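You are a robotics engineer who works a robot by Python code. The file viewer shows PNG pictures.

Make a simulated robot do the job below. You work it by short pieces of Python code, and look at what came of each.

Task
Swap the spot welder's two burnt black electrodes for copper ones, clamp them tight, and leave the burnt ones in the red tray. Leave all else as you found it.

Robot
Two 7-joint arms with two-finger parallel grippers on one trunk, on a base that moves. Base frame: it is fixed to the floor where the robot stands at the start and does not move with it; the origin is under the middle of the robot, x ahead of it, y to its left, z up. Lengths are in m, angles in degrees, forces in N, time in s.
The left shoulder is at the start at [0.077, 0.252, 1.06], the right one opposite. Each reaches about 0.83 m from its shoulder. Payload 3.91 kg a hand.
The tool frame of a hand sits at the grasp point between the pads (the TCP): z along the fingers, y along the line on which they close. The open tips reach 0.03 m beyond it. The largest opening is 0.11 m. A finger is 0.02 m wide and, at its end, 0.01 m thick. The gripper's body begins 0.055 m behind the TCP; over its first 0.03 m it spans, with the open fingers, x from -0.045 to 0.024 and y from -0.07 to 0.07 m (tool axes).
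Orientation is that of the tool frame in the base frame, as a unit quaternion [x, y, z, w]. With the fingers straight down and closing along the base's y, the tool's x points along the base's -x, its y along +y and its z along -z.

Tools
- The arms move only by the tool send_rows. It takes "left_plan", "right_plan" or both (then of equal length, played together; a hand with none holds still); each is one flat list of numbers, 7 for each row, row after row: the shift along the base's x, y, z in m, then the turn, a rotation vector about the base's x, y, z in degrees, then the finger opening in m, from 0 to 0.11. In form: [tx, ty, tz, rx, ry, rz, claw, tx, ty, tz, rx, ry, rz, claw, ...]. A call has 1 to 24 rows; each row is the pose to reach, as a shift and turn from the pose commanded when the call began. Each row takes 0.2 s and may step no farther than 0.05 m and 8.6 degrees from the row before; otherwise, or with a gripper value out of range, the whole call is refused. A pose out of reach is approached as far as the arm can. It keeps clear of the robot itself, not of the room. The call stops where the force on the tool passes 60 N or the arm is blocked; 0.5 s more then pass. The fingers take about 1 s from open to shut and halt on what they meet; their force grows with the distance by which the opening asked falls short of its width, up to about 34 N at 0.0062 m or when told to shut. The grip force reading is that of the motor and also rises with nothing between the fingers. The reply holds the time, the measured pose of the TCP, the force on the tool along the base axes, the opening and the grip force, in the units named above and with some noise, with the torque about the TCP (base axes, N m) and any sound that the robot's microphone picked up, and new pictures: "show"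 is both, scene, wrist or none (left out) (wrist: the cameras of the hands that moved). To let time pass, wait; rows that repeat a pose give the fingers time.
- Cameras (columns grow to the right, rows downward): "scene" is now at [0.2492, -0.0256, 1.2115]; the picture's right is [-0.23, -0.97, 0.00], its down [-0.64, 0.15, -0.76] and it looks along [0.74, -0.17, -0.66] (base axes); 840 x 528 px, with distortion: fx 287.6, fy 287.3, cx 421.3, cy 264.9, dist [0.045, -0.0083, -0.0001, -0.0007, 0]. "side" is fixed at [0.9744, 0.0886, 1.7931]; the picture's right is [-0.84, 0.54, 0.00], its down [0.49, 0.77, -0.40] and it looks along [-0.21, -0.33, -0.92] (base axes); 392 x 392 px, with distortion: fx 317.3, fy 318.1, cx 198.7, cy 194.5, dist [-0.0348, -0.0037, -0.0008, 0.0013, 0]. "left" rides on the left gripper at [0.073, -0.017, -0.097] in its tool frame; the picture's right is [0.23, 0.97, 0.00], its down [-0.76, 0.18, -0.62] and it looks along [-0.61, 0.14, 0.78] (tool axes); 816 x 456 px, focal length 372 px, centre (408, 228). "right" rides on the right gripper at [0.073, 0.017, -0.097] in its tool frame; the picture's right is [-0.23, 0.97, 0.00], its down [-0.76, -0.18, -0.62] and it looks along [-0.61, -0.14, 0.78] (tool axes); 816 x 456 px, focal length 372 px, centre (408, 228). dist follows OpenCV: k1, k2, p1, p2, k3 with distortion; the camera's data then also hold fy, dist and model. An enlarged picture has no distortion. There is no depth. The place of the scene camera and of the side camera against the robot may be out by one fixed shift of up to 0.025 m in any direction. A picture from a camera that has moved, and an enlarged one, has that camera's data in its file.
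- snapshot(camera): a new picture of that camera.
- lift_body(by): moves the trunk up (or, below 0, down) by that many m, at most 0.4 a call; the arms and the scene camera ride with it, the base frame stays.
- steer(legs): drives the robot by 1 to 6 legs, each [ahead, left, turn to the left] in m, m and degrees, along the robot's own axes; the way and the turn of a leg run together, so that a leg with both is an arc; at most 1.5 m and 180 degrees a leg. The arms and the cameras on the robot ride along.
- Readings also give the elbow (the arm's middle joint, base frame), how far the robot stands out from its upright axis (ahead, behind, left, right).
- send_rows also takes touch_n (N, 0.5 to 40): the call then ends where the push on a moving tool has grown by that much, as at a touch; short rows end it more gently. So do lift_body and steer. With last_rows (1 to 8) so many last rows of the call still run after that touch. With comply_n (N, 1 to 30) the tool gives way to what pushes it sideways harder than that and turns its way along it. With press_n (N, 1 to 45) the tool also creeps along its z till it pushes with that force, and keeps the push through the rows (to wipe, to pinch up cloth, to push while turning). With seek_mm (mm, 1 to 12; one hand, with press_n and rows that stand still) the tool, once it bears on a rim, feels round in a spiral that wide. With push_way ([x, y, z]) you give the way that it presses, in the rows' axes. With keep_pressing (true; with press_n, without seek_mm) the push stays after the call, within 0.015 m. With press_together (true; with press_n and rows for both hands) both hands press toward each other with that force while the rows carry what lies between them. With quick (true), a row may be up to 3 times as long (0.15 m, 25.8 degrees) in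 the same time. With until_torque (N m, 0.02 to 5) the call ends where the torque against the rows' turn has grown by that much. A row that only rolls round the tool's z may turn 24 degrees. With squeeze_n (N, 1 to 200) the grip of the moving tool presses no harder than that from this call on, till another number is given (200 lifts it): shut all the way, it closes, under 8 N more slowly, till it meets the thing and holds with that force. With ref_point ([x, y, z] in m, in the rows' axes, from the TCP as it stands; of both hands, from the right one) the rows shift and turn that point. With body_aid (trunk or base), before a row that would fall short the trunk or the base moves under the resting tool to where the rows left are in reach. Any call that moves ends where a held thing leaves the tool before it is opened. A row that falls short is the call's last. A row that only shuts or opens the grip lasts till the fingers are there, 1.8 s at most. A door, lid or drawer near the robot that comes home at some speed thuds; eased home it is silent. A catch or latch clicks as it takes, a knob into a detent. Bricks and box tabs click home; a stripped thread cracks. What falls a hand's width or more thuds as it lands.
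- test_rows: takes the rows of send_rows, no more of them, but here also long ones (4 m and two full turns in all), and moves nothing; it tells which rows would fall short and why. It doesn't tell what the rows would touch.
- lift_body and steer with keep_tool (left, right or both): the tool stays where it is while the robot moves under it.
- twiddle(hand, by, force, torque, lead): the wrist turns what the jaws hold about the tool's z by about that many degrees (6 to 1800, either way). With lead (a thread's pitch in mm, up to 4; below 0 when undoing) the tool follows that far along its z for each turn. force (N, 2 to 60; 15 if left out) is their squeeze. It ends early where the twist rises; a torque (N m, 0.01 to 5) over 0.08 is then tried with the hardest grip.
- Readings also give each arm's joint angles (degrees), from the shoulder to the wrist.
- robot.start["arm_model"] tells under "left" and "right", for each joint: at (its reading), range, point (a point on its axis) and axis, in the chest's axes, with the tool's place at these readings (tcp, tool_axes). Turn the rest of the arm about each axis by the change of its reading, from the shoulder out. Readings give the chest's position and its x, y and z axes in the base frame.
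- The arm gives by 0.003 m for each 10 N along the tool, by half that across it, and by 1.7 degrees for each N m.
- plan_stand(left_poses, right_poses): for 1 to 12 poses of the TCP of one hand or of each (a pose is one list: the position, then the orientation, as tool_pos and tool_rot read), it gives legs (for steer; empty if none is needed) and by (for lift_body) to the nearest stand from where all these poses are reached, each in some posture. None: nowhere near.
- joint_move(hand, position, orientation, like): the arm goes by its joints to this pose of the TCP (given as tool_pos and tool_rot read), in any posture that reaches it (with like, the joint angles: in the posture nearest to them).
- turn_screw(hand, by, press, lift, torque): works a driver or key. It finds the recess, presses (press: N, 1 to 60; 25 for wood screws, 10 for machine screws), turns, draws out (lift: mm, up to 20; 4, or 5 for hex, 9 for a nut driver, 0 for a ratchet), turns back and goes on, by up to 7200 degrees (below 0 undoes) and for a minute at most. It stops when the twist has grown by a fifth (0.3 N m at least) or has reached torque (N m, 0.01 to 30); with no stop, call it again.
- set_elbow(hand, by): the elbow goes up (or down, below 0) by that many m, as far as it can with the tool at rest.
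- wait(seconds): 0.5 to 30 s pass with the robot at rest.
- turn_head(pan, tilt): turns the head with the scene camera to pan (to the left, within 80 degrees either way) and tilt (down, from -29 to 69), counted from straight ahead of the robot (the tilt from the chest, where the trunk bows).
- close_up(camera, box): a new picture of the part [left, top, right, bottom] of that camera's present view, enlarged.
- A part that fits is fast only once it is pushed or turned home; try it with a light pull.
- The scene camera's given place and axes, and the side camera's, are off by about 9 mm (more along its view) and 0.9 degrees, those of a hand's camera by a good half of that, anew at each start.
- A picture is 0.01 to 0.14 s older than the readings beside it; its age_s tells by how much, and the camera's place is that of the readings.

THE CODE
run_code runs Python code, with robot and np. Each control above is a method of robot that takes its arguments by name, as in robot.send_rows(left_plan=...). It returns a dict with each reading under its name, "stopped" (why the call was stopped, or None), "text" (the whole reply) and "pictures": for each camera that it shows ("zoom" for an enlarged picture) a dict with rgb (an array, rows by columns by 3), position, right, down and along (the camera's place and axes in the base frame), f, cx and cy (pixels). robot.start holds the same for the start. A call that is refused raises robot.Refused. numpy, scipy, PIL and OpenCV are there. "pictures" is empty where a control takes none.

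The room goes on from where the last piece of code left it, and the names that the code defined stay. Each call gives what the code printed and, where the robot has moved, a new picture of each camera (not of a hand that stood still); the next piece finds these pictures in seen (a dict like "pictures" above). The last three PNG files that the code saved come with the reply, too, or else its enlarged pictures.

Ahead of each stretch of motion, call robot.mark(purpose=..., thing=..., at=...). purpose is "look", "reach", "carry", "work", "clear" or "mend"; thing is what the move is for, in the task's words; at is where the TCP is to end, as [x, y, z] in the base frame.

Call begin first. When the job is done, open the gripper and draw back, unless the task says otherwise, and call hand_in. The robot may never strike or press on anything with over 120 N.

Request:
begin()

```text
The code runs in /workdir/runs/start0.
clock: 0.0
left_tool_pos: [0.4087, 0.14, 1.0156]
left_tool_rot: [-0.001, 1.0, 0.0, 0.0]
left_contact_force: [0.3, 1.1, -0.1]
left_ft_torque: [0.0, 0.01, -0.02]
left_gripper_width: 0.11
left_grip_force: 0.1
left_joint angles: [121.4, 33.6, -61.2, 118.6, -76.3, 115.0, -92.2]
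left_elbow: [0.3672, 0.4135, 1.0682]
right_tool_pos: [0.3514, -0.5063, 1.0484]
right_tool_rot: [0.0, 1.0, 0.0, 0.0]
right_contact_force: [0.3, 0.0, -0.5]
right_ft_torque: [0.0, -0.03, -0.04]
right_gripper_width: 0.1098
right_grip_force: 0.0
right_joint angles: [55.6, 116.6, -11.2, 110.5, 117.7, -93.9, 13.5]
right_elbow: [0.0496, -0.5512, 1.2056]
trunk travel left (down, up): [-0.323, 0.192]
robot x, y, heading: [-0.0024, 0.0002, 0.2]
stands out: [0.461, 0.312, 0.489, 0.625]
chest position: [0.0613, -0.0002, 1.0712]
chest axes: [[0.8445, 0.0, -0.5356], [0.0, 1.0, 0.0], [0.5356, 0.0, 0.8445]]
head pan, tilt: [-13.1, 41.0]
at 0 s; pictures: scene, right, left, side
```

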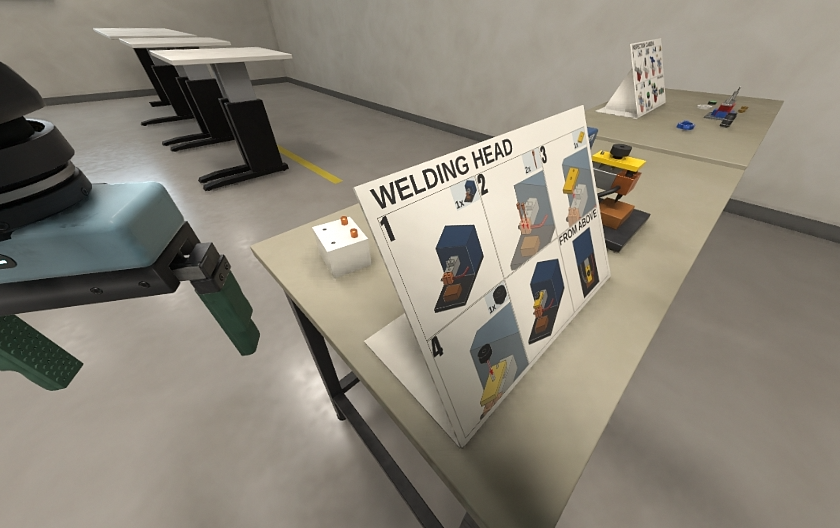

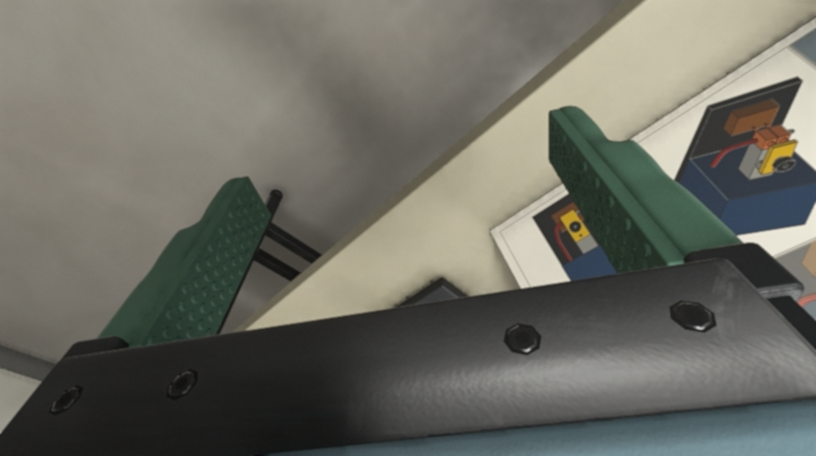

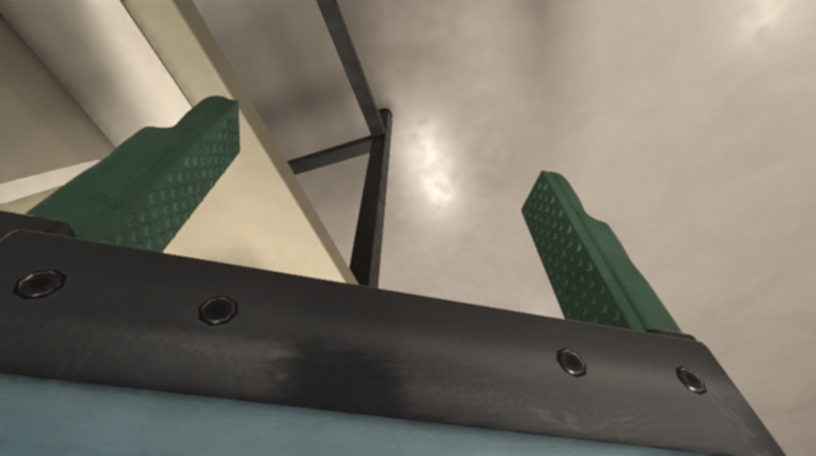

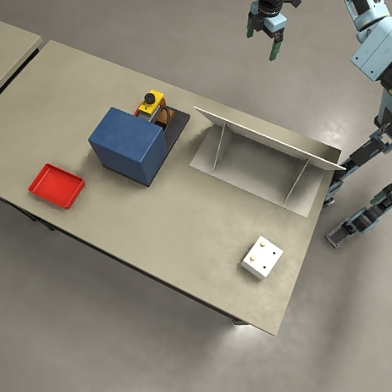

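```python
print(robot.start.keys())
print(robot.start['text'])
print(robot.start['arm_model'])
from PIL import Image
def save(p,name):
    Image.fromarray(np.asarray(p['rgb']).astype(np.uint8)).save(name)
def zoom(cam,box,name=None):
    r=robot.close_up(camera=cam,box=box)
    p=r['pictures']['zoom']
    if name: save(p,name)
    return p
p=zoom('scene',[350,100,620,450],'a.png')
print({k:v for k,v in p.items() if k!='rgb'}, p['rgb'].shape)
p=zoom('scene',[570,120,680,260],'b.png')
p=zoom('side',[80,80,200,200],'c.png')
```

```text
dict_keys(['stopped', 'text', 'clock', 'left_tool_pos', 'left_tool_rot', 'left_contact_force', 'left_ft_torque', 'left_gripper_width', 'left_grip_force', 'left_joint angles', 'left_elbow', 'right_tool_pos', 'right_tool_rot', 'right_contact_force', 'right_ft_torque', 'right_gripper_width', 'right_grip_force', 'right_joint angles', 'right_elbow', 'trunk travel left (down, up)', 'robot x, y, heading', 'stands out', 'chest position', 'chest axes', 'head pan, tilt', 'pictures', 'arm_model'])
clock: 0.0
left_tool_pos: [0.4087, 0.14, 1.0156]
left_tool_rot: [-0.001, 1.0, 0.0, 0.0]
left_contact_force: [0.3, 1.1, -0.1]
left_ft_torque: [0.0, 0.01, -0.02]
left_gripper_width: 0.11
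left_grip_force: 0.1
left_joint angles: [121.4, 33.6, -61.2, 118.6, -76.3, 115.0, -92.2]
left_elbow: [0.3672, 0.4135, 1.0682]
right_tool_pos: [0.3514, -0.5063, 1.0484]
right_tool_rot: [0.0, 1.0, 0.0, 0.0]
right_contact_force: [0.3, 0.0, -0.5]
right_ft_torque: [0.0, -0.03, -0.04]
right_gripper_width: 0.1098
right_grip_force: 0.0
right_joint angles: [55.6, 116.6, -11.2, 110.5, 117.7, -93.9, 13.5]
right_elbow: [0.0496, -0.5512, 1.2056]
trunk travel left (down, up): [-0.323, 0.192]
robot x, y, heading: [-0.0024, 0.0002, 0.2]
stands out: [0.461, 0.312, 0.489, 0.625]
chest position: [0.0613, -0.0002, 1.0712]
chest axes: [[0.8445, 0.0, -0.5356], [0.0, 1.0, 0.0], [0.5356, 0.0, 0.8445]]
head pan, tilt: [-13.1, 41.0]
{'left': {'at': [121.42, 33.63, -61.23, 118.6, -76.32, 114.96, -92.15], 'range': [[-66.0, 170.0], [-23.0, 147.0], [-147.0, 147.0], [2.0, 144.0], [-164.0, 164.0], [-115.0, 115.0], [-172.0, 172.0]], 'point': [[0.02, 0.182, 0.0], [0.02, 0.252, 0.0], [0.0909, 0.3073, 0.0433], [0.2614, 0.4144, 0.1644], [0.2631, 0.3295, 0.2222], [0.222, 0.1402, 0.3006], [0.2514, 0.1402, 0.2541]], 'axis': [[0.0, -1.0, 0.0], [-0.5214, 0.0, 0.8533], [-0.7105, -0.5538, -0.4341], [0.6845, -0.4008, -0.609], [0.1967, 0.9059, -0.3751], [0.8439, 0.0383, 0.5351], [-0.5355, 0.0001, 0.8446]], 'slides': [False, False, False, False, False, False, False], 'tcp': [0.3237, 0.1402, 0.1401], 'tool_axes': [[-0.8446, -0.0007, -0.5355], [-0.0006, 1.0, -0.0005], [0.5355, -0.0001, -0.8446]]}, 'right': {'at': [55.64, 116.57, -11.19, 110.54, 117.75, -93.94, 13.49], 'range': [[-66.0, 170.0], [-23.0, 147.0], [-147.0, 147.0], [2.0, 144.0], [-164.0, 164.0], [-115.0, 115.0], [-172.0, 172.0]], 'point': [[0.02, -0.182, 0.0], [0.02, -0.252, 0.0], [-0.0169, -0.3413, 0.0252], [-0.082, -0.5522, 0.1054], [-0.0081, -0.5554, 0.1768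], [0.1553, -0.5069, 0.2975], [0.1848, -0.5069, 0.2511]], 'axis': [[0.0, -1.0, 0.0], [-0.5644, 0.0, -0.8255], [-0.3693, -0.8944, 0.2525], [-0.6146, 0.4389, 0.6555], [0.7823, 0.2325, 0.5779], [0.1966, -0.9725, 0.1251], [0.5359, -0.0003, -0.8443]], 'slides': [False, False, False, False, False, False, False], 'tcp': [0.2571, -0.5069, 0.1371], 'tool_axes': [[-0.8443, 0.0003, -0.5359], [0.0004, 1.0, -0.0001], [0.5359, -0.0003, -0.8443]]}}
{'position': array([ 0.2492, -0.0256,  1.2115]), 'right': array([-0.2262, -0.9741,  0.    ]), 'down': array([-0.6387,  0.1484, -0.755 ]), 'along': array([ 0.7354, -0.1708, -0.6557]), 'f': 438.8, 'cx': 325.1, 'cy': 248.0, 'age_s': 0.112} (526, 840, 3)
at 0 s; pictures: a.png, b.png, c.png
```

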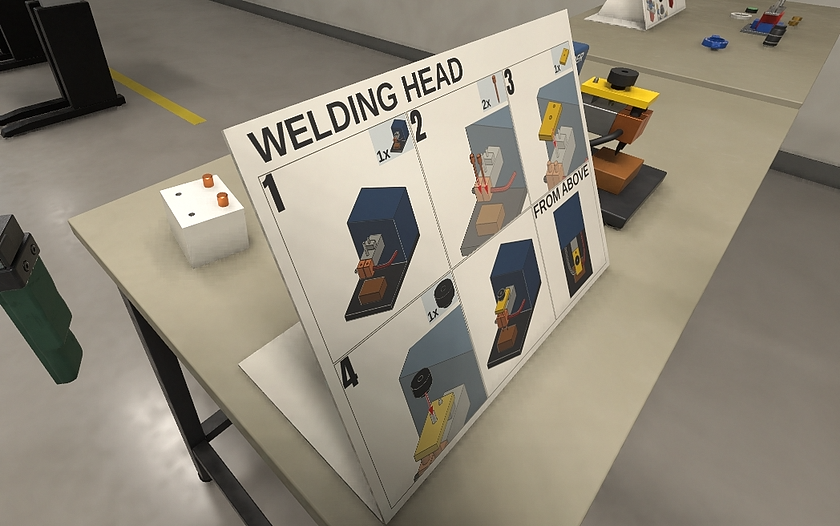

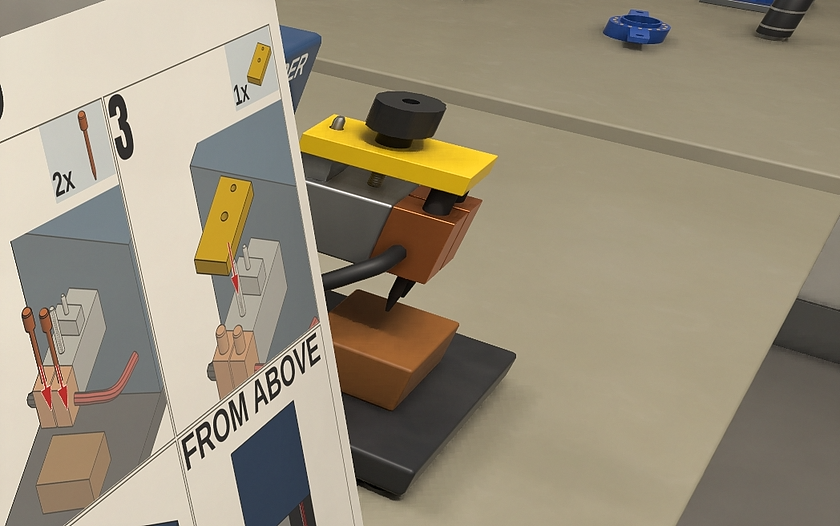

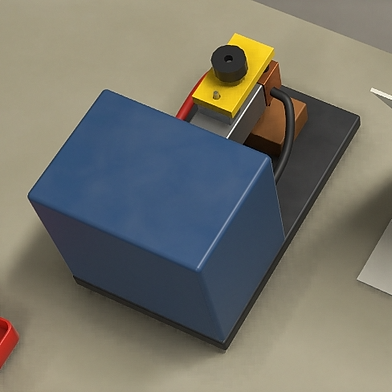

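```python
p=zoom('scene',[415,180,535,320],'a.png')
p=zoom('scene',[455,280,535,420],'b.png')
p=zoom('scene',[300,205,385,285],'c.png')
```

```text
at 0 s; pictures: a.png, b.png, c.png
```

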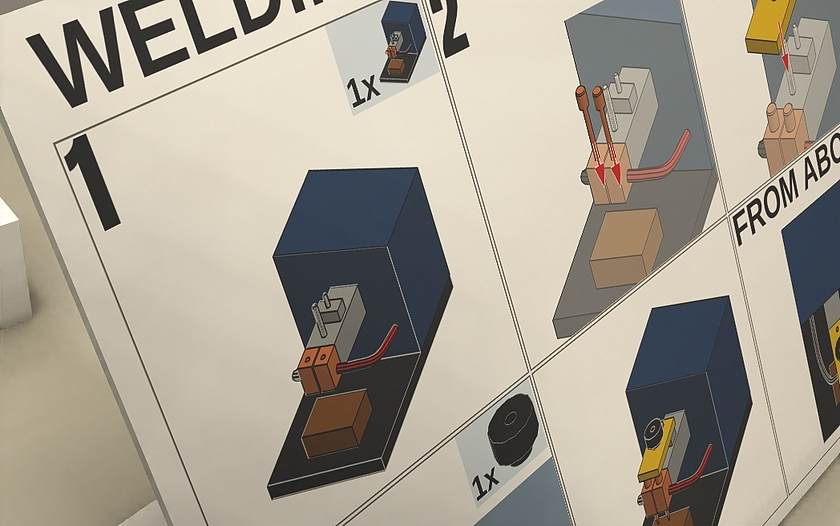

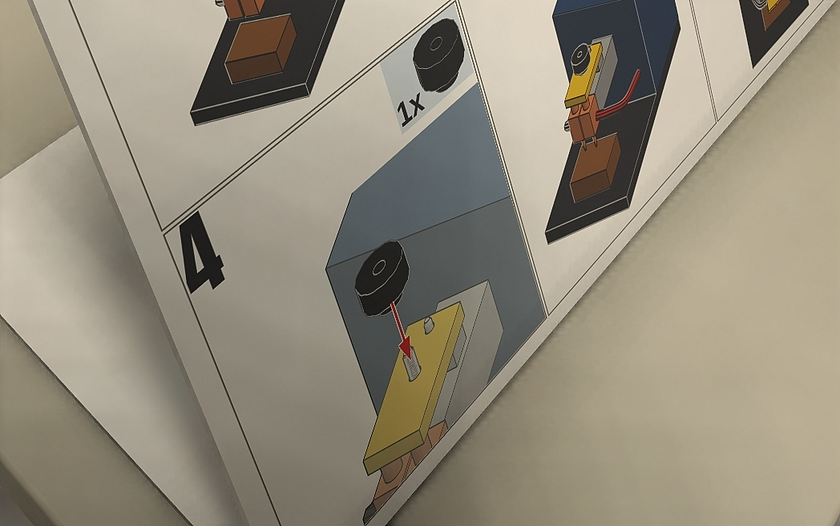

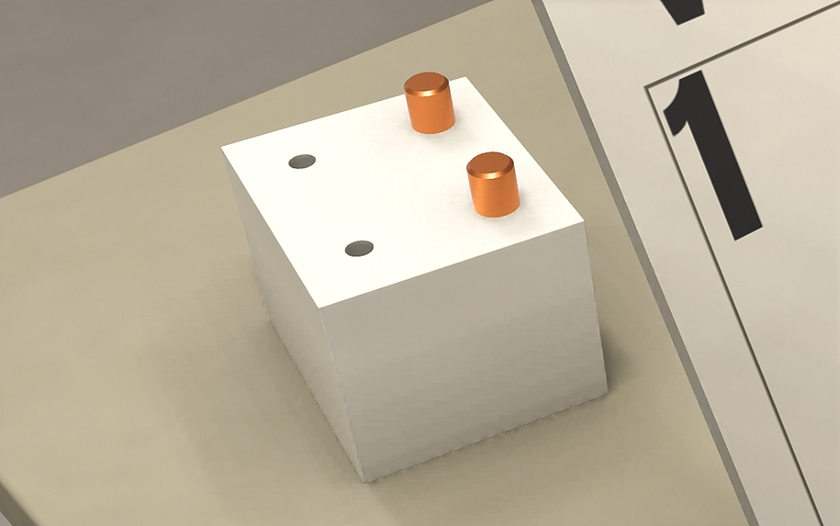

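```python
p=zoom('scene',[495,150,605,270],'a.png')
p=zoom('side',[230,225,295,290],'b.png')
p=zoom('side',[122,80,187,145],'c.png')
```

```text
at 0 s; pictures: a.png, b.png, c.png
```

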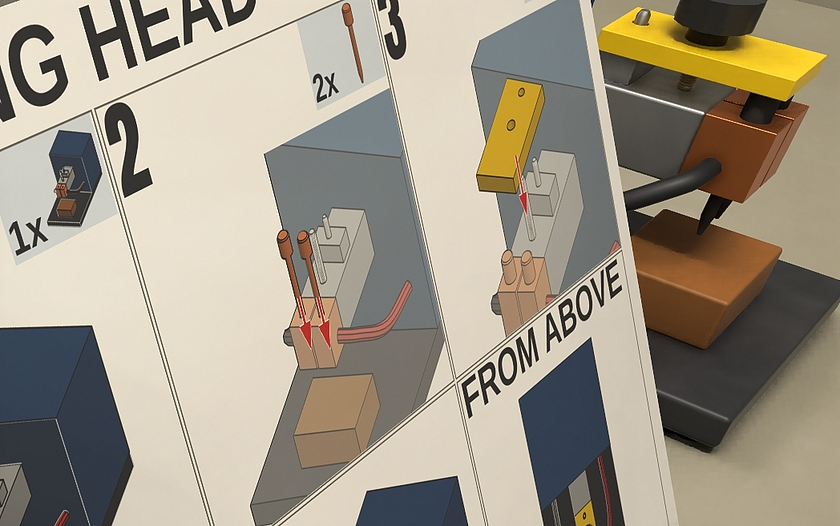

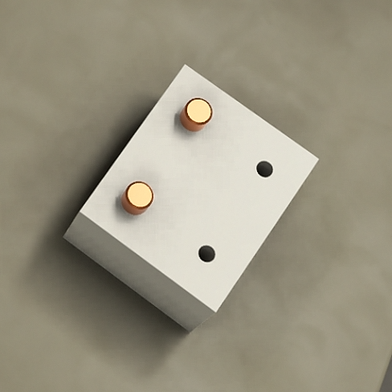

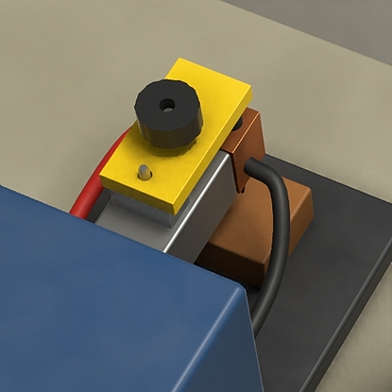

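```python
import cv2
from scipy.spatial.transform import Rotation as R
S=robot.start['pictures']
for k in S: print(k,{a:b for a,b in S[k].items() if a!='rgb'})
def ray(p,u,v):
    if p.get('dist') is not None:
        K=np.array([[p['f'],0,p['cx']],[0,p.get('fy',p['f']),p['cy']],[0,0,1]])
        x,y=cv2.undistortPoints(np.array([[[u,v]]],float),K,np.array(p['dist'],float))[0,0]
    else:
        x=(u-p['cx'])/p['f']; y=(v-p['cy'])/p.get('fy',p['f'])
    d=np.array(p['right'])*x+np.array(p['down'])*y+np.array(p['along'])
    return np.array(p['position'],float),d/np.linalg.norm(d)
def tri(*rays):
    A=np.zeros((3,3));b=np.zeros(3)
    for o,d in rays:
        M=np.eye(3)-np.outer(d,d);A+=M;b+=M@o
    X=np.linalg.solve(A,b)
    return X,[float(np.linalg.norm((np.eye(3)-np.outer(d,d))@(X-o))) for o,d in rays]
def onz(p,u,v,z):
    o,d=ray(p,u,v);return o+d*(z-o[2])/d[2]
def proj(p,X):
    X=np.array(X,float)-p['position']
    x,y,z=X@p['right'],X@p['down'],X@p['along']
    x/=z;y/=z
    if p.get('dist') is not None:
        k1,k2,p1,p2,k3=p['dist'];r2=x*x+y*y;f=1+k1*r2+k2*r2*r2+k3*r2**3
        x,y=x*f+2*p1*x*y+p2*(r2+2*x*x),y*f+p1*(r2+2*y*y)+2*p2*x*y
    return np.array([p['cx']+p['f']*x,p['cy']+p.get('fy',p['f'])*y])
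np.set_printoptions(precision=4,suppress=True)
A=zoom('scene',[570,120,680,260]);B=zoom('side',[122,80,187,145])
print('knob top',tri(ray(A,411,101),ray(B,167,105)))
print('pin',tri(ray(A,339,118),ray(B,143,170)))
print('plate corner near',tri(ray(A,471,180),ray(B,251,84)))
print('plate corner far',tri(ray(A,498,155),ray(B,180,58)))
print('plate corner back',tri(ray(A,304,131),ray(B,174,204)))
C=zoom('scene',[300,205,385,285]);D=zoom('side',[230,225,295,290])
print('e1',tri(ray(C,490,163),ray(D,198,110)))
print('e2',tri(ray(C,427,82),ray(D,138,195)))
print('h1',tri(ray(C,359,248),ray(D,265,169)))
print('h2',tri(ray(C,302,161),ray(D,207,254)))
print('table corner',tri(ray(S['scene'],251,246),ray(S['side'],275,334)))
print('board top left',tri(ray(S['scene'],354,186),ray(S['side'],345,170)))
print('board top right',tri(ray(S['scene'],583,105),ray(S['side'],194,107)))
```

```text
scene {'position': array([ 0.2492, -0.0256,  1.2115]), 'right': array([-0.2262, -0.9741,  0.    ]), 'down': array([-0.6387,  0.1484, -0.755 ]), 'along': array([ 0.7354, -0.1708, -0.6557]), 'f': 287.6, 'cx': 421.3, 'cy': 264.9, 'fy': 287.3, 'dist': array([ 0.045 , -0.0083, -0.0001, -0.0007,  0.    ]), 'model': 'radial', 'age_s': 0.112}
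right {'position': array([ 0.2769, -0.4903,  1.1459]), 'right': array([ 0.2272,  0.9739, -0.0011]), 'down': array([ 0.7616, -0.177 ,  0.6234]), 'along': array([ 0.6069, -0.1425, -0.7819]), 'f': 372.1, 'cx': 408.0, 'cy': 228.0, 'age_s': 0.1}
left {'position': array([0.3361, 0.1239, 1.1139]), 'right': array([-0.2274,  0.9738, -0.    ]), 'down': array([0.7614, 0.1778, 0.6235]), 'along': array([ 0.6071,  0.1418, -0.7819]), 'f': 372.1, 'cx': 408.0, 'cy': 228.0, 'age_s': 0.097}
side {'position': array([0.9744, 0.0886, 1.7931]), 'right': array([-0.8429,  0.538 ,  0.    ]), 'down': array([ 0.4938,  0.7737, -0.3969]), 'along': array([-0.2135, -0.3345, -0.9179]), 'f': 317.3, 'cx': 198.7, 'cy': 194.5, 'fy': 318.1, 'dist': array([-0.0348, -0.0037, -0.0008,  0.0013,  0.    ]), 'model': 'radial', 'age_s': 0.094}
knob top (array([ 0.7443, -0.5577,  1.0048]), [0.0024613306132301163, 0.002461330613230176])
pin (array([ 0.7704, -0.5412,  0.9877]), [0.0022550093581744047, 0.0022550093581742525])
plate corner near (array([ 0.6931, -0.5637,  0.9818]), [0.0033593179009225563, 0.0033593179009226044])
plate corner far (array([ 0.7163, -0.6004,  0.9823]), [0.0025097998151056766, 0.0025097998151058314])
plate corner back (array([ 0.7661, -0.5168,  0.9838]), [0.001910519387826013, 0.0019105193878260819])
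e1 (array([ 0.6988, -0.0056,  0.919 ]), [0.0006927785378889409, 0.0006927785378889579])
e2 (array([0.7463, 0.0108, 0.9183]), [1.6541414737152427e-05, 1.6541414737162558e-05])
h1 (array([0.6853, 0.0324, 0.9061]), [0.00030322800307826773, 0.0003032280030782479])
h2 (array([0.7324, 0.0488, 0.9056]), [0.000238488690798499, 0.00023848869079851412])
table corner (array([0.8012, 0.2093, 0.8428]), [0.0004268312418809451, 0.00042683124188082393])
board top left (array([ 0.4763, -0.0228,  1.1055]), [0.0008053579481378042, 0.000805357948137821])
board top right (array([ 0.6865, -0.3861,  1.1004]), [0.0013512117667607547, 0.0013512117667608618])
at 0 s; pictures: 012_zoom.png, 013_zoom.png, 014_zoom.png
```

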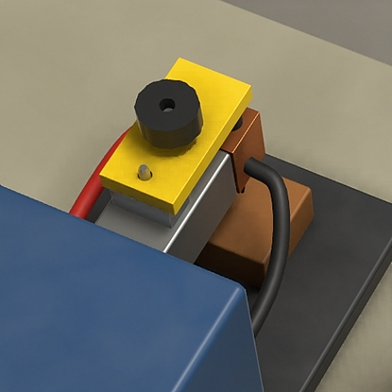

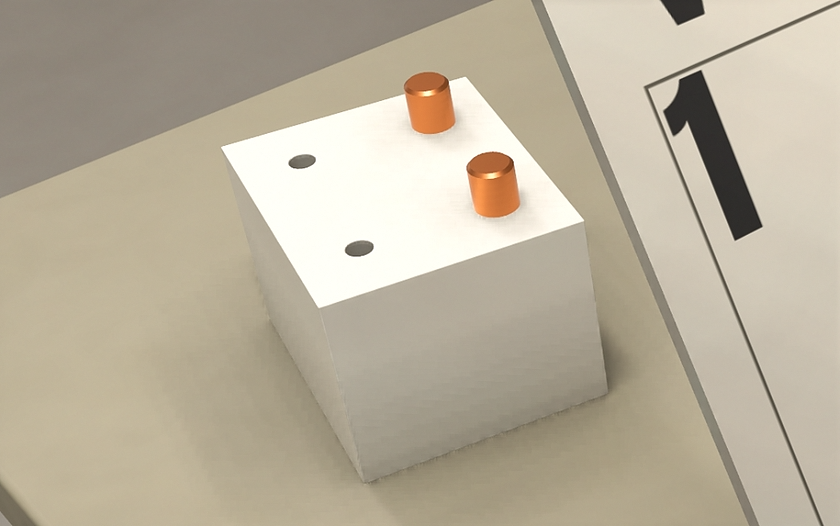

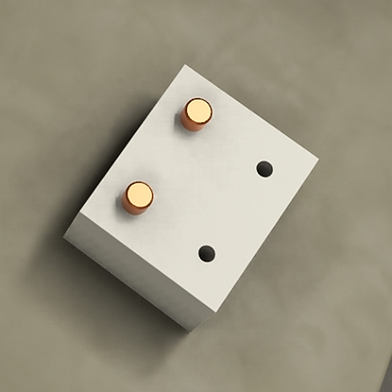

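```python
sd=S['side'];zt=0.843
pts={'tc_far':(275,334),'tc_near':(341,150),'tc_near_end':(50,40),'tc_far_edge':(0,198),
'tray1':(47,163),'tray2':(85,180),'tray3':(67,209),'tray4':(28,191),'traymid':(57,187),
'boardfoot1':(190,164),'boardfoot2':(306,216),'base_fr':(190,114),'base_bk':(148,187)}
P={}
for k,v in pts.items():
    P[k]=onz(sd,*v,zt);print(k,P[k])
sc=S['scene']
for k,v in {'near edge a':(555,527),'near edge b':(745,170),'board foot L':(462,447),'board foot R':(610,279),'foot back':(364,342),'end edge':(480,527),'base corner':(650,213),'base corner2':(619,249)}.items():
    print(k,onz(sc,*v,zt))
E=zoom('side',[80,80,200,200])
for uv in [(106,90),(271,159),(197,271),(27,198)]:
    print('blue top',onz(E,*uv,1.02))
print(tri(ray(A,321,35),ray(E,106,90)))
F=zoom('side',[15,150,95,230],'a.png')
F2=zoom('side',[196,0,392,260],'b.png')
```

```text
tc_far [0.8014 0.2089 0.843 ]
tc_near [ 0.2435 -0.1325  0.843 ]
tc_near_end [ 0.9023 -1.1932  0.843 ]
tc_far_edge [ 1.3136 -0.5998  0.843 ]
tray1 [ 1.1307 -0.638   0.843 ]
tray2 [ 1.046  -0.5068  0.843 ]
tray3 [ 1.1387 -0.4431  0.843 ]
tray4 [ 1.2245 -0.5729  0.843 ]
traymid [ 1.1361 -0.5338  0.843 ]
boardfoot1 [ 0.7177 -0.3687  0.843 ]
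boardfoot2 [ 0.506  -0.0114  0.843 ]
base_fr [ 0.6077 -0.5455  0.843 ]
base_bk [ 0.88   -0.3703  0.843 ]
near edge a [ 0.2689 -0.159   0.843 ]
near edge b [ 0.8626 -1.1497  0.843 ]
board foot L [ 0.3492 -0.0957  0.843 ]
board foot R [ 0.5465 -0.4476  0.843 ]
foot back [0.5113 0.001  0.843 ]
end edge [ 0.2841 -0.0904  0.843 ]
base corner [ 0.7233 -0.6981  0.843 ]
base corner2 [ 0.6193 -0.5273  0.843 ]
blue top [ 0.8613 -0.5773  1.02  ]
blue top [ 0.7701 -0.4276  1.02  ]
blue top [ 0.8812 -0.3619  1.02  ]
blue top [ 0.9733 -0.5081  1.02  ]
(array([ 0.8596, -0.5901,  1.0031]), [0.0014729802092789171, 0.001472980209278931])
at 0 s; pictures: a.png, b.png
```

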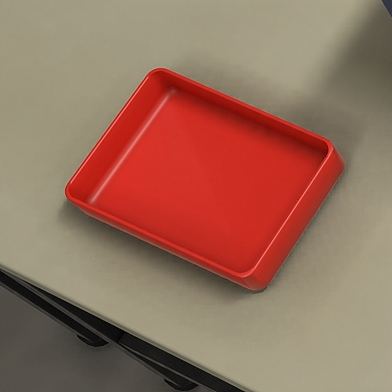

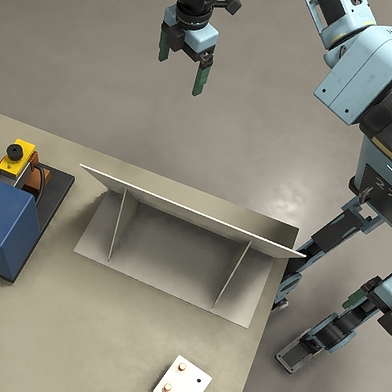

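```python
O=np.array([0.2435,-0.1325,0]);hd=np.radians(31.5)
U=np.array([np.cos(hd),np.sin(hd),0]);V=np.array([-np.sin(hd),np.cos(hd),0]);Z=np.array([0,0,1.])
def T(u,v,z): return O+u*U+v*V+z*Z
def uvz(X): X=np.array(X)-O; return np.array([X@U,X@V,X[2]])
DOWN=R.from_quat([0,1,0,0])
def ori(yaw,tilt=0): # yaw: heading of -x tool; tilt: fingers lean toward that heading
    return R.from_euler('z',yaw,degrees=True)*R.from_euler('y',-tilt,degrees=True)*DOWN
def pose(p,r): return list(map(float,p))+list(map(float,r.as_quat()))
knob=np.array([0.7443,-0.5577,1.0048]);e1=np.array([0.6988,-0.0056,0.919]);e2=np.array([0.7463,0.0108,0.9183])
for k in P: print(k,uvz(P[k]))
print('knob',uvz(knob),'e',uvz(e1),uvz(e2))
print('toe',onz(sd,330,242,0.02),'ankle',onz(sd,352,226,0.08))
def ps(**k):
    try:
        r=robot.plan_stand(**k);print(r['text'] if r else r)
    except Exception as e: print('ERR',e)
ps(right_poses=[pose(knob+0.01*Z,ori(31.5))])
ps(left_poses=[pose(e1+0.015*Z,ori(0)),pose(e2+0.015*Z,ori(0))])
ps(right_poses=[pose(knob+0.01*Z,ori(31.5)),pose(T(0.53,-0.82,0.93),ori(31.5))])
ps(right_poses=[pose(knob+0.01*Z,ori(31.5)),pose(T(0.52,-0.82,0.90),ori(31.5,45))])
ps(left_poses=[pose(e2+0.015*Z,ori(31.5)),pose(knob,ori(31.5))],right_poses=[pose(knob+0.01*Z,ori(31.5)),pose(T(0.52,-0.82,0.90),ori(31.5,45))])
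ps(left_poses=[pose(e2+0.015*Z,ori(31.5,30)),pose(knob,ori(31.5))],right_poses=[pose(knob+0.01*Z,ori(31.5)),pose(T(0.52,-0.82,0.90),ori(31.5,45))])
F2=zoom('side',[292,100,392,260],'a.png')
F2=zoom('scene',[250,280,560,528],'b.png')
F2=zoom('side',[230,0,310,70],'c.png')
```

```text
tc_far [ 0.6541 -0.0004  0.843 ]
tc_near [-0.     0.     0.843]
tc_near_end [ 0.0075 -1.2486  0.843 ]
tc_far_edge [ 0.6682 -0.9576  0.843 ]
tray1 [ 0.4923 -0.8945  0.843 ]
tray2 [ 0.4887 -0.7384  0.843 ]
tray3 [ 0.601  -0.7326  0.843 ]
tray4 [ 0.6063 -0.8881  0.843 ]
traymid [ 0.5514 -0.8086  0.843 ]
boardfoot1 [ 0.2809 -0.4491  0.843 ]
boardfoot2 [ 0.287  -0.0339  0.843 ]
base_fr [ 0.0947 -0.5424  0.843 ]
base_bk [ 0.4185 -0.5353  0.843 ]
knob [ 0.2048 -0.6242  1.0048] e [ 0.4545 -0.1297  0.919 ] [ 0.5036 -0.1405  0.9183]
toe [0.0857 0.099  0.02  ] ankle [-0.0529  0.0969  0.08  ]
legs: [[0.225, -0.45, 0.0]]
by: 0.0
legs: [[0.0, 0.0, -60.0]]
by: 0.0
legs: [[0.525, -0.675, 0.0], [0.0, 0.0, 30.0]]
by: 0.1
legs: [[0.3, -0.525, 0.0], [0.0, 0.0, 30.0]]
by: 0.0
legs: [[0.375, -0.6, 0.0], [0.0, 0.0, 15.0]]
by: 0.0
legs: [[0.375, -0.6, 0.0], [0.0, 0.0, 15.0]]
by: 0.0
at 0 s; pictures: scene, side, a.png, b.png, c.png
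```

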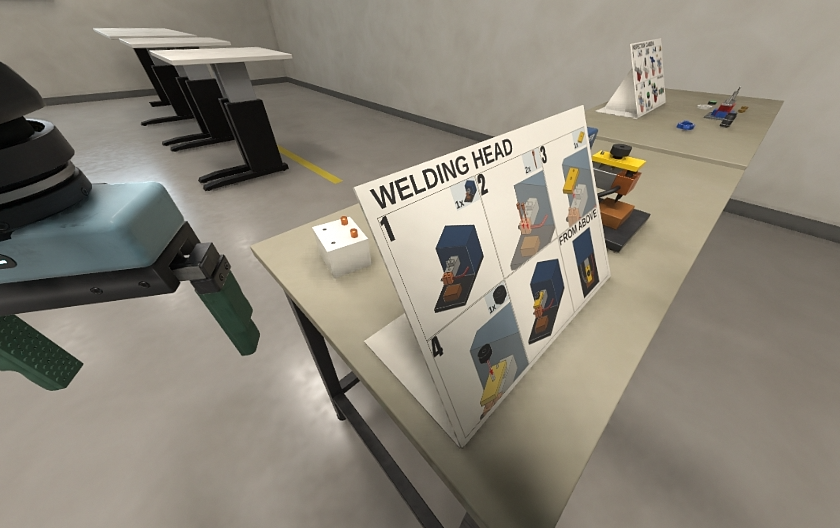

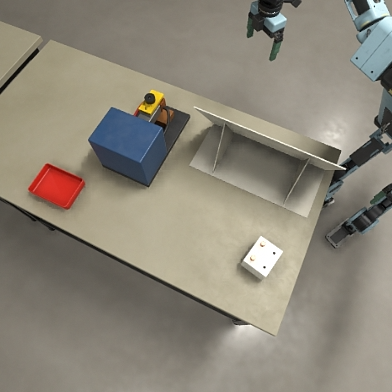

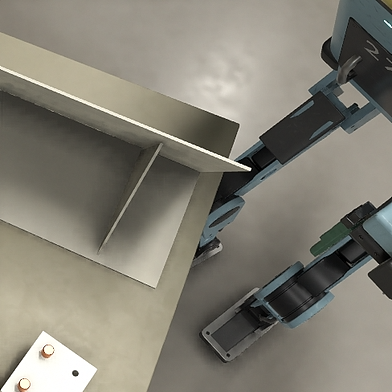

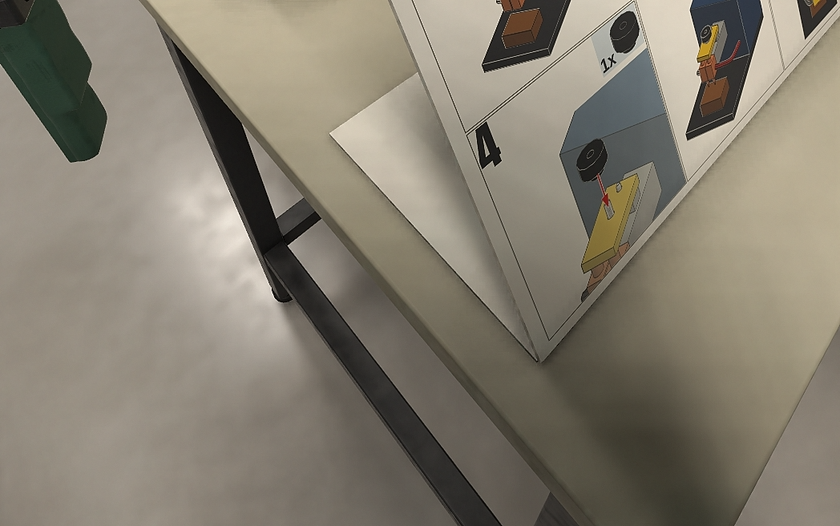

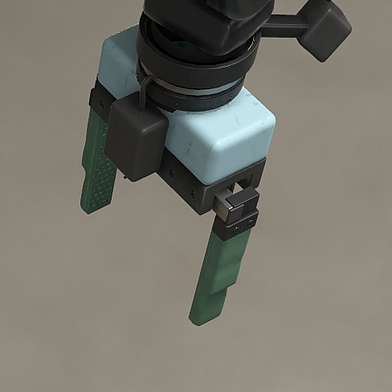

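```python
robot.mark(purpose='reach',thing='clamp knob of the spot welder',at=[0.744,-0.558,1.02])
r=robot.lift_body(by=0.18);print(r['text'])
last=r
```

```text
clock: 2.8
left_tool_pos: [0.4099, 0.1397, 1.1939]
left_tool_rot: [-0.001, 1.0, 0.0, -0.001]
left_contact_force: [-0.1, -0.1, 0.4]
left_ft_torque: [0.0, -0.01, -0.02]
left_gripper_width: 0.11
left_grip_force: 0.1
left_joint angles: [98.1, 31.4, -63.9, 106.2, -84.2, 114.6, -104.3]
left_elbow: [0.314, 0.4006, 1.2544]
right_tool_pos: [0.3518, -0.5076, 1.2269]
right_tool_rot: [0.001, 1.0, 0.0, -0.001]
right_contact_force: [-0.6, -0.3, -0.2]
right_ft_torque: [-0.02, -0.04, 0.0]
right_gripper_width: 0.1098
right_grip_force: 0.1
right_joint angles: [7.8, 113.6, 10.8, 100.6, 114.7, -93.4, 14.1]
right_elbow: [0.0479, -0.5546, 1.3858]
trunk travel left (down, up): [-0.503, 0.012]
robot x, y, heading: [-0.0023, 0.0002, 0.2]
stands out: [0.455, 0.28, 0.475, 0.627]
chest position: [-0.0058, 0.0003, 1.2533]
chest axes: [[0.9848, 0.0001, -0.1735], [0.0, 1.0, 0.0001], [0.1735, -0.0001, 0.9848]]
head pan, tilt: [-13.1, 41.0]
at 3 s; pictures: scene, right, left, side
```

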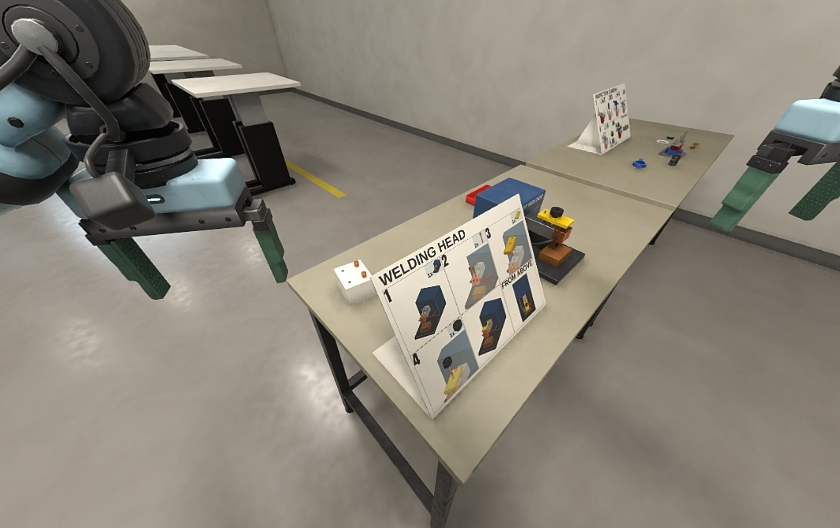

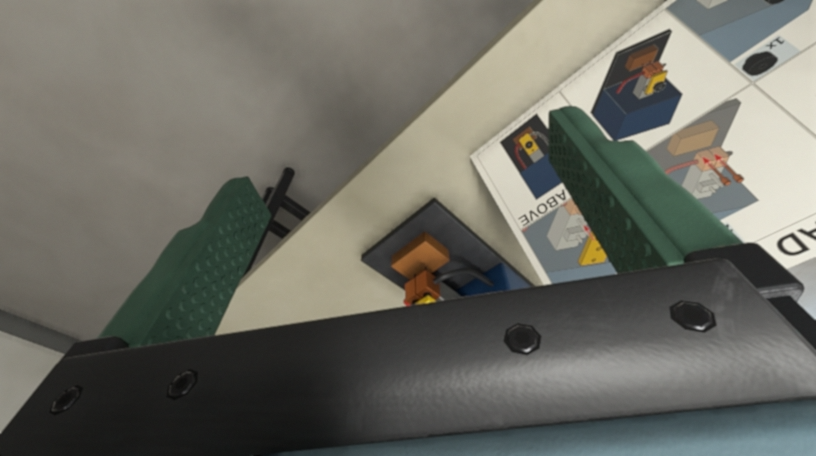

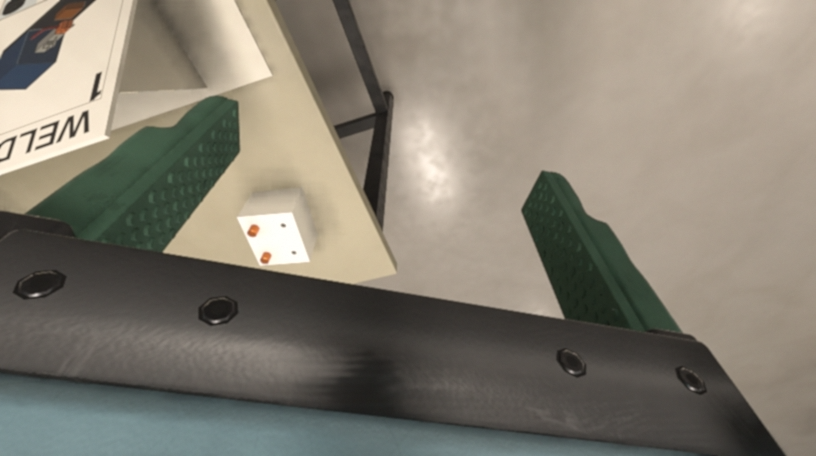

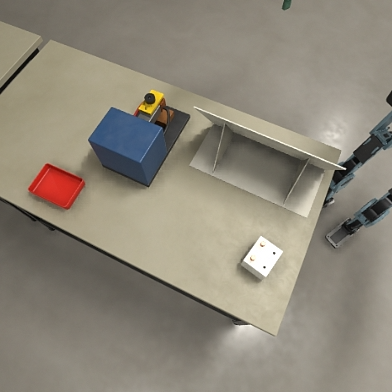

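```python
S1=dict(seen)
from scipy.optimize import least_squares
AM=robot.start['arm_model']
def fk(hand,q):
    m=AM[hand];Rm=np.eye(3);t=np.zeros(3);pts=[]
    for i in range(7):
        a=np.array(m['axis'][i]);a=a/np.linalg.norm(a);p=np.array(m['point'][i])
        pts.append(Rm@p+t)
        Ri=cv2.Rodrigues(a*np.radians(q[i]-m['at'][i]))[0]
        t=t+Rm@(p-Ri@p);Rm=Rm@Ri
    return Rm@np.array(m['tcp'])+t,Rm@np.array(m['tool_axes']).T,np.array(pts)
def chest_of(r): return np.array(r['chest position']),np.array(r['chest axes']).T
def fkw(hand,q,ch):
    p,Rm,pts=fk(hand,q);return ch[0]+ch[1]@p,ch[1]@Rm,ch[0]+pts@ch[1].T
ch=chest_of(last)
for h in('left','right'):
    p,Rm,pts=fkw(h,last[h+'_joint angles'],ch);print(p,last[h+'_tool_pos'],'\n',Rm,'\n',pts)
    print(np.linalg.norm(pts[3]-pts[1]),np.linalg.norm(pts[5]-pts[3]))
print({a:b for a,b in seen['scene'].items() if a!='rgb'})
A1=zoom('scene',[465,170,600,290],'a.png')
C1=zoom('scene',[320,245,390,310],'b.png')
L1=zoom('left',[205,190,341,266],'c.png')
```

```text
[0.4098 0.1407 1.1936] [0.4099, 0.1397, 1.1939] 
 [[-1.     -0.0001 -0.0008]
 [-0.0001  1.      0.001 ]
 [ 0.0008  0.001  -1.    ]] 
 [[0.0139 0.1823 1.2498]
 [0.0139 0.2523 1.2499]
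 [0.099  0.3043 1.247 ]
 [0.3123 0.4027 1.2532]
 [0.363  0.3247 1.2968]
 [0.41   0.1405 1.3836]
 [0.4099 0.1405 1.3285]]
0.3341801872622344 0.30868028020025523
[ 0.3518 -0.5067  1.2273] [0.3518, -0.5076, 1.2269] 
 [[-1.      0.001  -0.0011]
 [ 0.0009  1.     -0.0011]
 [ 0.0011 -0.0011 -1.    ]] 
 [[ 0.0139 -0.1817  1.2498]
 [ 0.0139 -0.2517  1.2498]
 [ 0.0154 -0.3432  1.2898]
 [ 0.0486 -0.5544  1.387 ]
 [ 0.1498 -0.5572  1.4052]
 [ 0.3521 -0.5066  1.4173]
 [ 0.352  -0.5066  1.3623]]
0.3341134860904592 0.30864541098491005
{'position': array([ 0.1367, -0.0258,  1.4163]), 'right': array([-0.2262, -0.9741,  0.    ]), 'down': array([-0.6392,  0.1484, -0.7546]), 'along': array([ 0.735 , -0.1706, -0.6562]), 'f': 287.6, 'cx': 421.3, 'cy': 264.9, 'fy': 287.3, 'dist': array([ 0.045 , -0.0083, -0.0001, -0.0007,  0.    ]), 'model': 'radial', 'age_s': 0.088}
at 3 s; pictures: a.png, b.png, c.png
```

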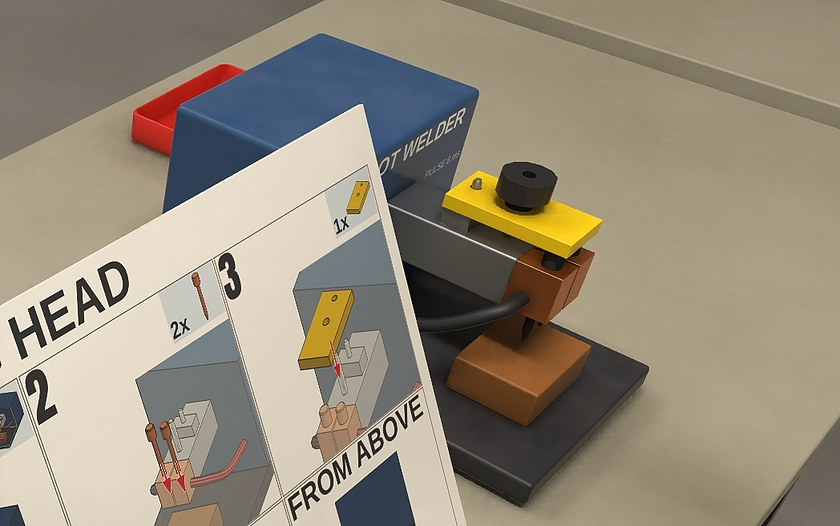

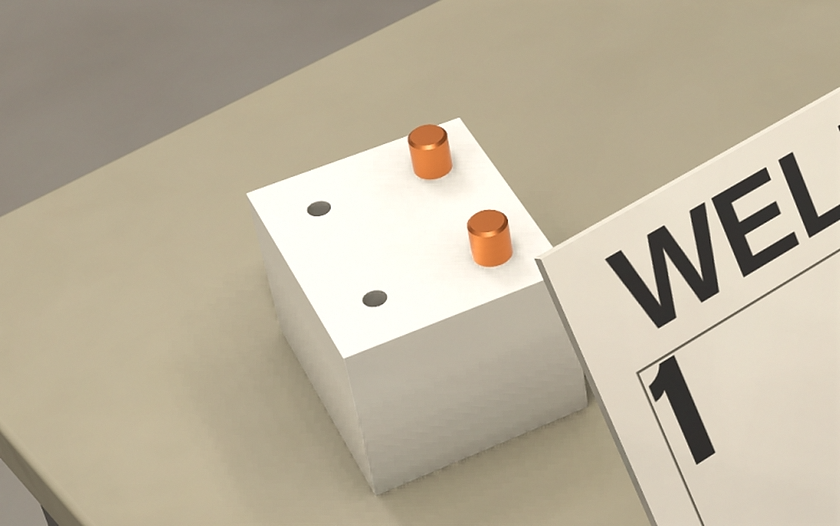

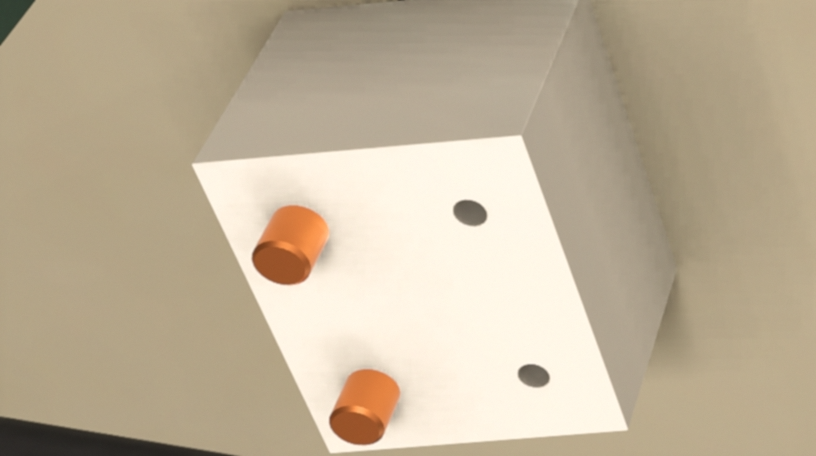

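```python
print('e1',tri(ray(C,490,163),ray(D,198,110),ray(C1,488,221),ray(L1,281,266)))
print('e2',tri(ray(C,427,82),ray(D,138,195),ray(C1,427,135),ray(L1,357,427)))
print('knob',tri(ray(A,411,101),ray(B,167,105),ray(A1,528,174)))
def ik(hand,ch,p,rot,q0,elbow_z=None,w=0.002):
    rg=np.array(AM[hand]['range']);Rt=rot.as_matrix();q0=np.clip(np.array(q0,float),rg[:,0]+.5,rg[:,1]-.5)
    def f(q):
        pp,Rm,pts=fkw(hand,q,ch)
        e=[(pp-p)*100,cv2.Rodrigues(Rm@Rt.T)[0].ravel()*30,(q-q0)*w]
        if elbow_z is not None:e.append([(pts[3][2]-elbow_z)*8])
        return np.concatenate(e)
    s=least_squares(f,q0,bounds=(rg[:,0],rg[:,1]),max_nfev=60)
    pp,Rm,pts=fkw(hand,s.x,ch)
    return s.x,np.linalg.norm(pp-p),np.degrees(np.linalg.norm(cv2.Rodrigues(Rm@Rt.T)[0])),pts
bt=[np.array([0.4763,-0.0228,1.1055]),np.array([0.6865,-0.3861,1.1055])];bb=[np.array([0.3492,-0.0957,.843]),np.array([0.5565,-0.4576,.843])]
BP=np.array([(bt[0]*(1-a)+bt[1]*a)*(1-b)+(bb[0]*(1-a)+bb[1]*a)*b for a in np.linspace(0,1,43) for b in np.linspace(0,1,16)])
def clear(pts,p):
    out=[]
    for a,b in((pts[1],pts[3]),(pts[3],pts[5]),(pts[5],p)):
        L=np.linspace(a,b,25);out.append(np.min(np.linalg.norm(L[:,None]-BP[None],axis=2)))
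    return np.array(out)
def chest_at(u,v,h):
    Rz=R.from_euler('z',h,degrees=True).as_matrix()
    return T(u,v,0)+Rz@np.array([-0.0035,0,1.2533]),Rz@ch[1]
ql=last['left_joint angles'];qr=[60,30,-30,90,90,-90,0]
for st in[(-0.18,-0.42,16.5),(-0.18,-0.45,21.5),(-0.17,-0.45,31.5)]:
    c=chest_at(*st);print('STAND',st)
    for nm,h,p,yaws,tilt,ez in[('e2','left',e2+0.02*Z,[31.5,-58.5],0,1.27),('e1','left',e1+0.02*Z,[31.5],0,1.27),('hole','left',T(0.165,-0.635,1.0),[-58.5,31.5],0,1.25),('holeup','left',T(0.165,-0.635,1.07),[-58.5],0,1.25),('knob','right',knob+0.015*Z,[-15,31.5,121.5],0,1.2),('hole','right',T(0.165,-0.635,1.0),[121.5],0,1.2),('tray','right',T(0.52,-0.82,0.89),[21.5],45,1.15)]:
        for y in yaws:
            q,e,er,pts=ik(h,c,p,ori(y,tilt),ql if h=='left' else last['right_joint angles'],ez)
            print(nm,h,y,np.round(q),round(e,4),round(er,1),'elb',uvz(pts[3]),'clr',clear(pts,p))
```

```text
e1 (array([ 0.6961, -0.0059,  0.9164]), [0.0036628898352383684, 0.001924293356244007, 0.0037354257597209187, 0.008074249145565919])
e2 (array([0.7438, 0.0103, 0.9156]), [0.00367881395350456, 0.001713910634705812, 0.0039209638053888845, 0.008317564569720638])
knob (array([ 0.7442, -0.5567,  1.0039]), [0.001322184942451131, 0.003706903746350871, 0.002538988038008523])
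STAND (-0.18, -0.42, 16.5)
e2 left 31.5 [ 107.   31. -147.   44.  -43.   61. -168.] 0.0001 0.0 elb [ 0.2259 -0.1035  1.2583] clr [0.1554 0.1267 0.2504]
e2 left -58.5 [ 115.   43. -147.   94. -118.   38. -172.] 0.0917 29.0 elb [ 0.1996 -0.0365  1.2901] clr [0.1929 0.0601 0.1028]
e1 left 31.5 [ 108.   46. -131.   66.  -69.   62. -153.] 0.0 0.0 elb [ 0.1974 -0.0275  1.2659] clr [0.1707 0.1147 0.2012]
hole left -58.5 [ 101.   -7. -102.   80.  -87.   79. -168.] 0.0 0.0 elb [ 0.1979 -0.3338  1.2489] clr [0.1519 0.1341 0.1912]
hole left 31.5 [ 101.   -7. -102.   80.  -87.   79.  -78.] 0.0 0.0 elb [ 0.1979 -0.3338  1.2489] clr [0.152  0.1341 0.1912]
holeup left -58.5 [ 100.   -6.  -88.   81.  -91.   92. -168.] 0.0 0.0 elb [ 0.2006 -0.3285  1.2495] clr [0.1517 0.1517 0.1961]
knob right -15 [-66. 147.  67. 111.  96. -69. 106.] 0.0299 3.4 elb [ 0.008  -0.8948  1.3098] clr [0.5176 0.2457 0.1791]
knob right 31.5 [-66. 147.  67. 111.  96. -69.  60.] 0.0299 3.4 elb [ 0.008  -0.8948  1.3098] clr [0.5176 0.2457 0.1791]
knob right 121.5 [-66. 147.  67. 111.  96. -69. -30.] 0.0299 3.4 elb [ 0.008  -0.8948  1.3098] clr [0.5176 0.2457 0.1791]
hole right 121.5 [-66. 147.  63. 116.  93. -67. -25.] 0.0131 1.5 elb [ 0.0078 -0.8954  1.3079] clr [0.5175 0.238  0.1912]
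tray right 21.5 [-66. 147.  40.  81.  46. -18.  86.] 0.168 5.2 elb [ 0.0046 -0.9011  1.2977] clr [0.5184 0.396  0.3947]
STAND (-0.18, -0.45, 21.5)
e2 left 31.5 [  94.   28. -114.   28.  -68.   73. -172.] 0.0023 0.3 elb [ 0.2022 -0.1281  1.207 ] clr [0.1137 0.0854 0.2479]
e2 left -58.5 [ 113.   39. -147.   91. -121.   34. -172.] 0.0962 31.3 elb [ 0.1761 -0.0548  1.2873] clr [0.1982 0.0453 0.0944]
e1 left 31.5 [ 107.   38. -135.   57.  -60.   61. -162.] 0.0 0.0 elb [ 0.1841 -0.0676  1.2644] clr [0.174  0.1109 0.2012]
hole left -58.5 [ 101.   -8. -101.   83.  -88.   79. -170.] 0.0 0.0 elb [ 0.1883 -0.3329  1.2489] clr [0.1554 0.1367 0.1912]
hole left 31.5 [ 101.   -8. -101.   83.  -88.   79.  -80.] 0.0 0.0 elb [ 0.1883 -0.3329  1.2488] clr [0.1554 0.1366 0.1912]
holeup left -58.5 [ 100.   -6.  -88.   84.  -90.   92. -170.] 0.0 0.0 elb [ 0.1905 -0.3275  1.2495] clr [0.1551 0.1551 0.1961]
knob right -15 [-66. 147.  67. 113.  95. -69. 113.] 0.0214 2.4 elb [ 0.0486 -0.9066  1.3098] clr [0.5125 0.2362 0.1791]
knob right 31.5 [-66. 147.  67. 113.  95. -69.  67.] 0.0215 2.4 elb [ 0.0486 -0.9066  1.3098] clr [0.5125 0.2362 0.1791]
knob right 121.5 [-66. 147.  67. 113.  95. -69. -23.] 0.0215 2.4 elb [ 0.0486 -0.9066  1.3098] clr [0.5125 0.2362 0.1791]
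hole right 121.5 [-66. 147.  63. 119.  91. -67. -17.] 0.0075 0.8 elb [ 0.0485 -0.9073  1.3078] clr [0.5125 0.2307 0.1912]
tray right 21.5 [-66. 147.  38.  81.  43. -20.  93.] 0.139 4.8 elb [ 0.0453 -0.914   1.2967] clr [0.5139 0.3972 0.3972]
STAND (-0.17, -0.45, 31.5)
e2 left 31.5 [  90.   15.  -96.   22.  -87.   76. -172.] 0.0226 2.9 elb [ 0.1702 -0.1398  1.1922] clr [0.1199 0.0693 0.2217]
e2 left -58.5 [ 113.   27. -147.   86. -119.   30. -172.] 0.1005 32.9 elb [ 0.1489 -0.0628  1.2919] clr [0.2145 0.0311 0.0779]
e1 left 31.5 [ 103.   18. -142.   39.  -45.   64. -172.] 0.0004 0.0 elb [ 0.1688 -0.1111  1.2457] clr [0.1639 0.0978 0.2008]
hole left -58.5 [ 100.  -17. -100.   79.  -90.   80. -172.] 0.0091 2.1 elb [ 0.1549 -0.3257  1.2425] clr [0.1658 0.1465 0.1912]
hole left 31.5 [ 101.  -19. -102.   75.  -86.   79.  -87.] 0.0 0.0 elb [ 0.1522 -0.3323  1.2489] clr [0.1725 0.1473 0.1912]
holeup left -58.5 [ 101.  -17.  -89.   80.  -90.   90. -172.] 0.0094 2.1 elb [ 0.1567 -0.3214  1.2557] clr [0.176  0.176  0.1961]
knob right -15 [-66. 138.  66. 121.  92. -72. 123.] 0.0001 0.0 elb [ 0.1082 -0.9025  1.3026] clr [0.4752 0.2092 0.1783]
knob right 31.5 [-66. 138.  66. 121.  92. -72.  77.] 0.0001 0.0 elb [ 0.1082 -0.9025  1.3026] clr [0.4752 0.2091 0.1783]
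knob right 121.5 [-66. 138.  66. 121.  92. -72. -13.] 0.0001 0.0 elb [ 0.1082 -0.9024  1.3026] clr [0.4752 0.2091 0.1783]
hole right 121.5 [-66. 135.  62. 129.  86. -70.  -7.] 0.0001 0.0 elb [ 0.0979 -0.9164  1.2981] clr [0.4808 0.2207 0.1912]
tray right 21.5 [-66. 147.  26.  77.  36. -19. 112.] 0.0687 2.2 elb [ 0.1305 -0.8721  1.2929] clr [0.4562 0.3816 0.3822]
at 3 s; pictures: none, as the robot has not moved
```

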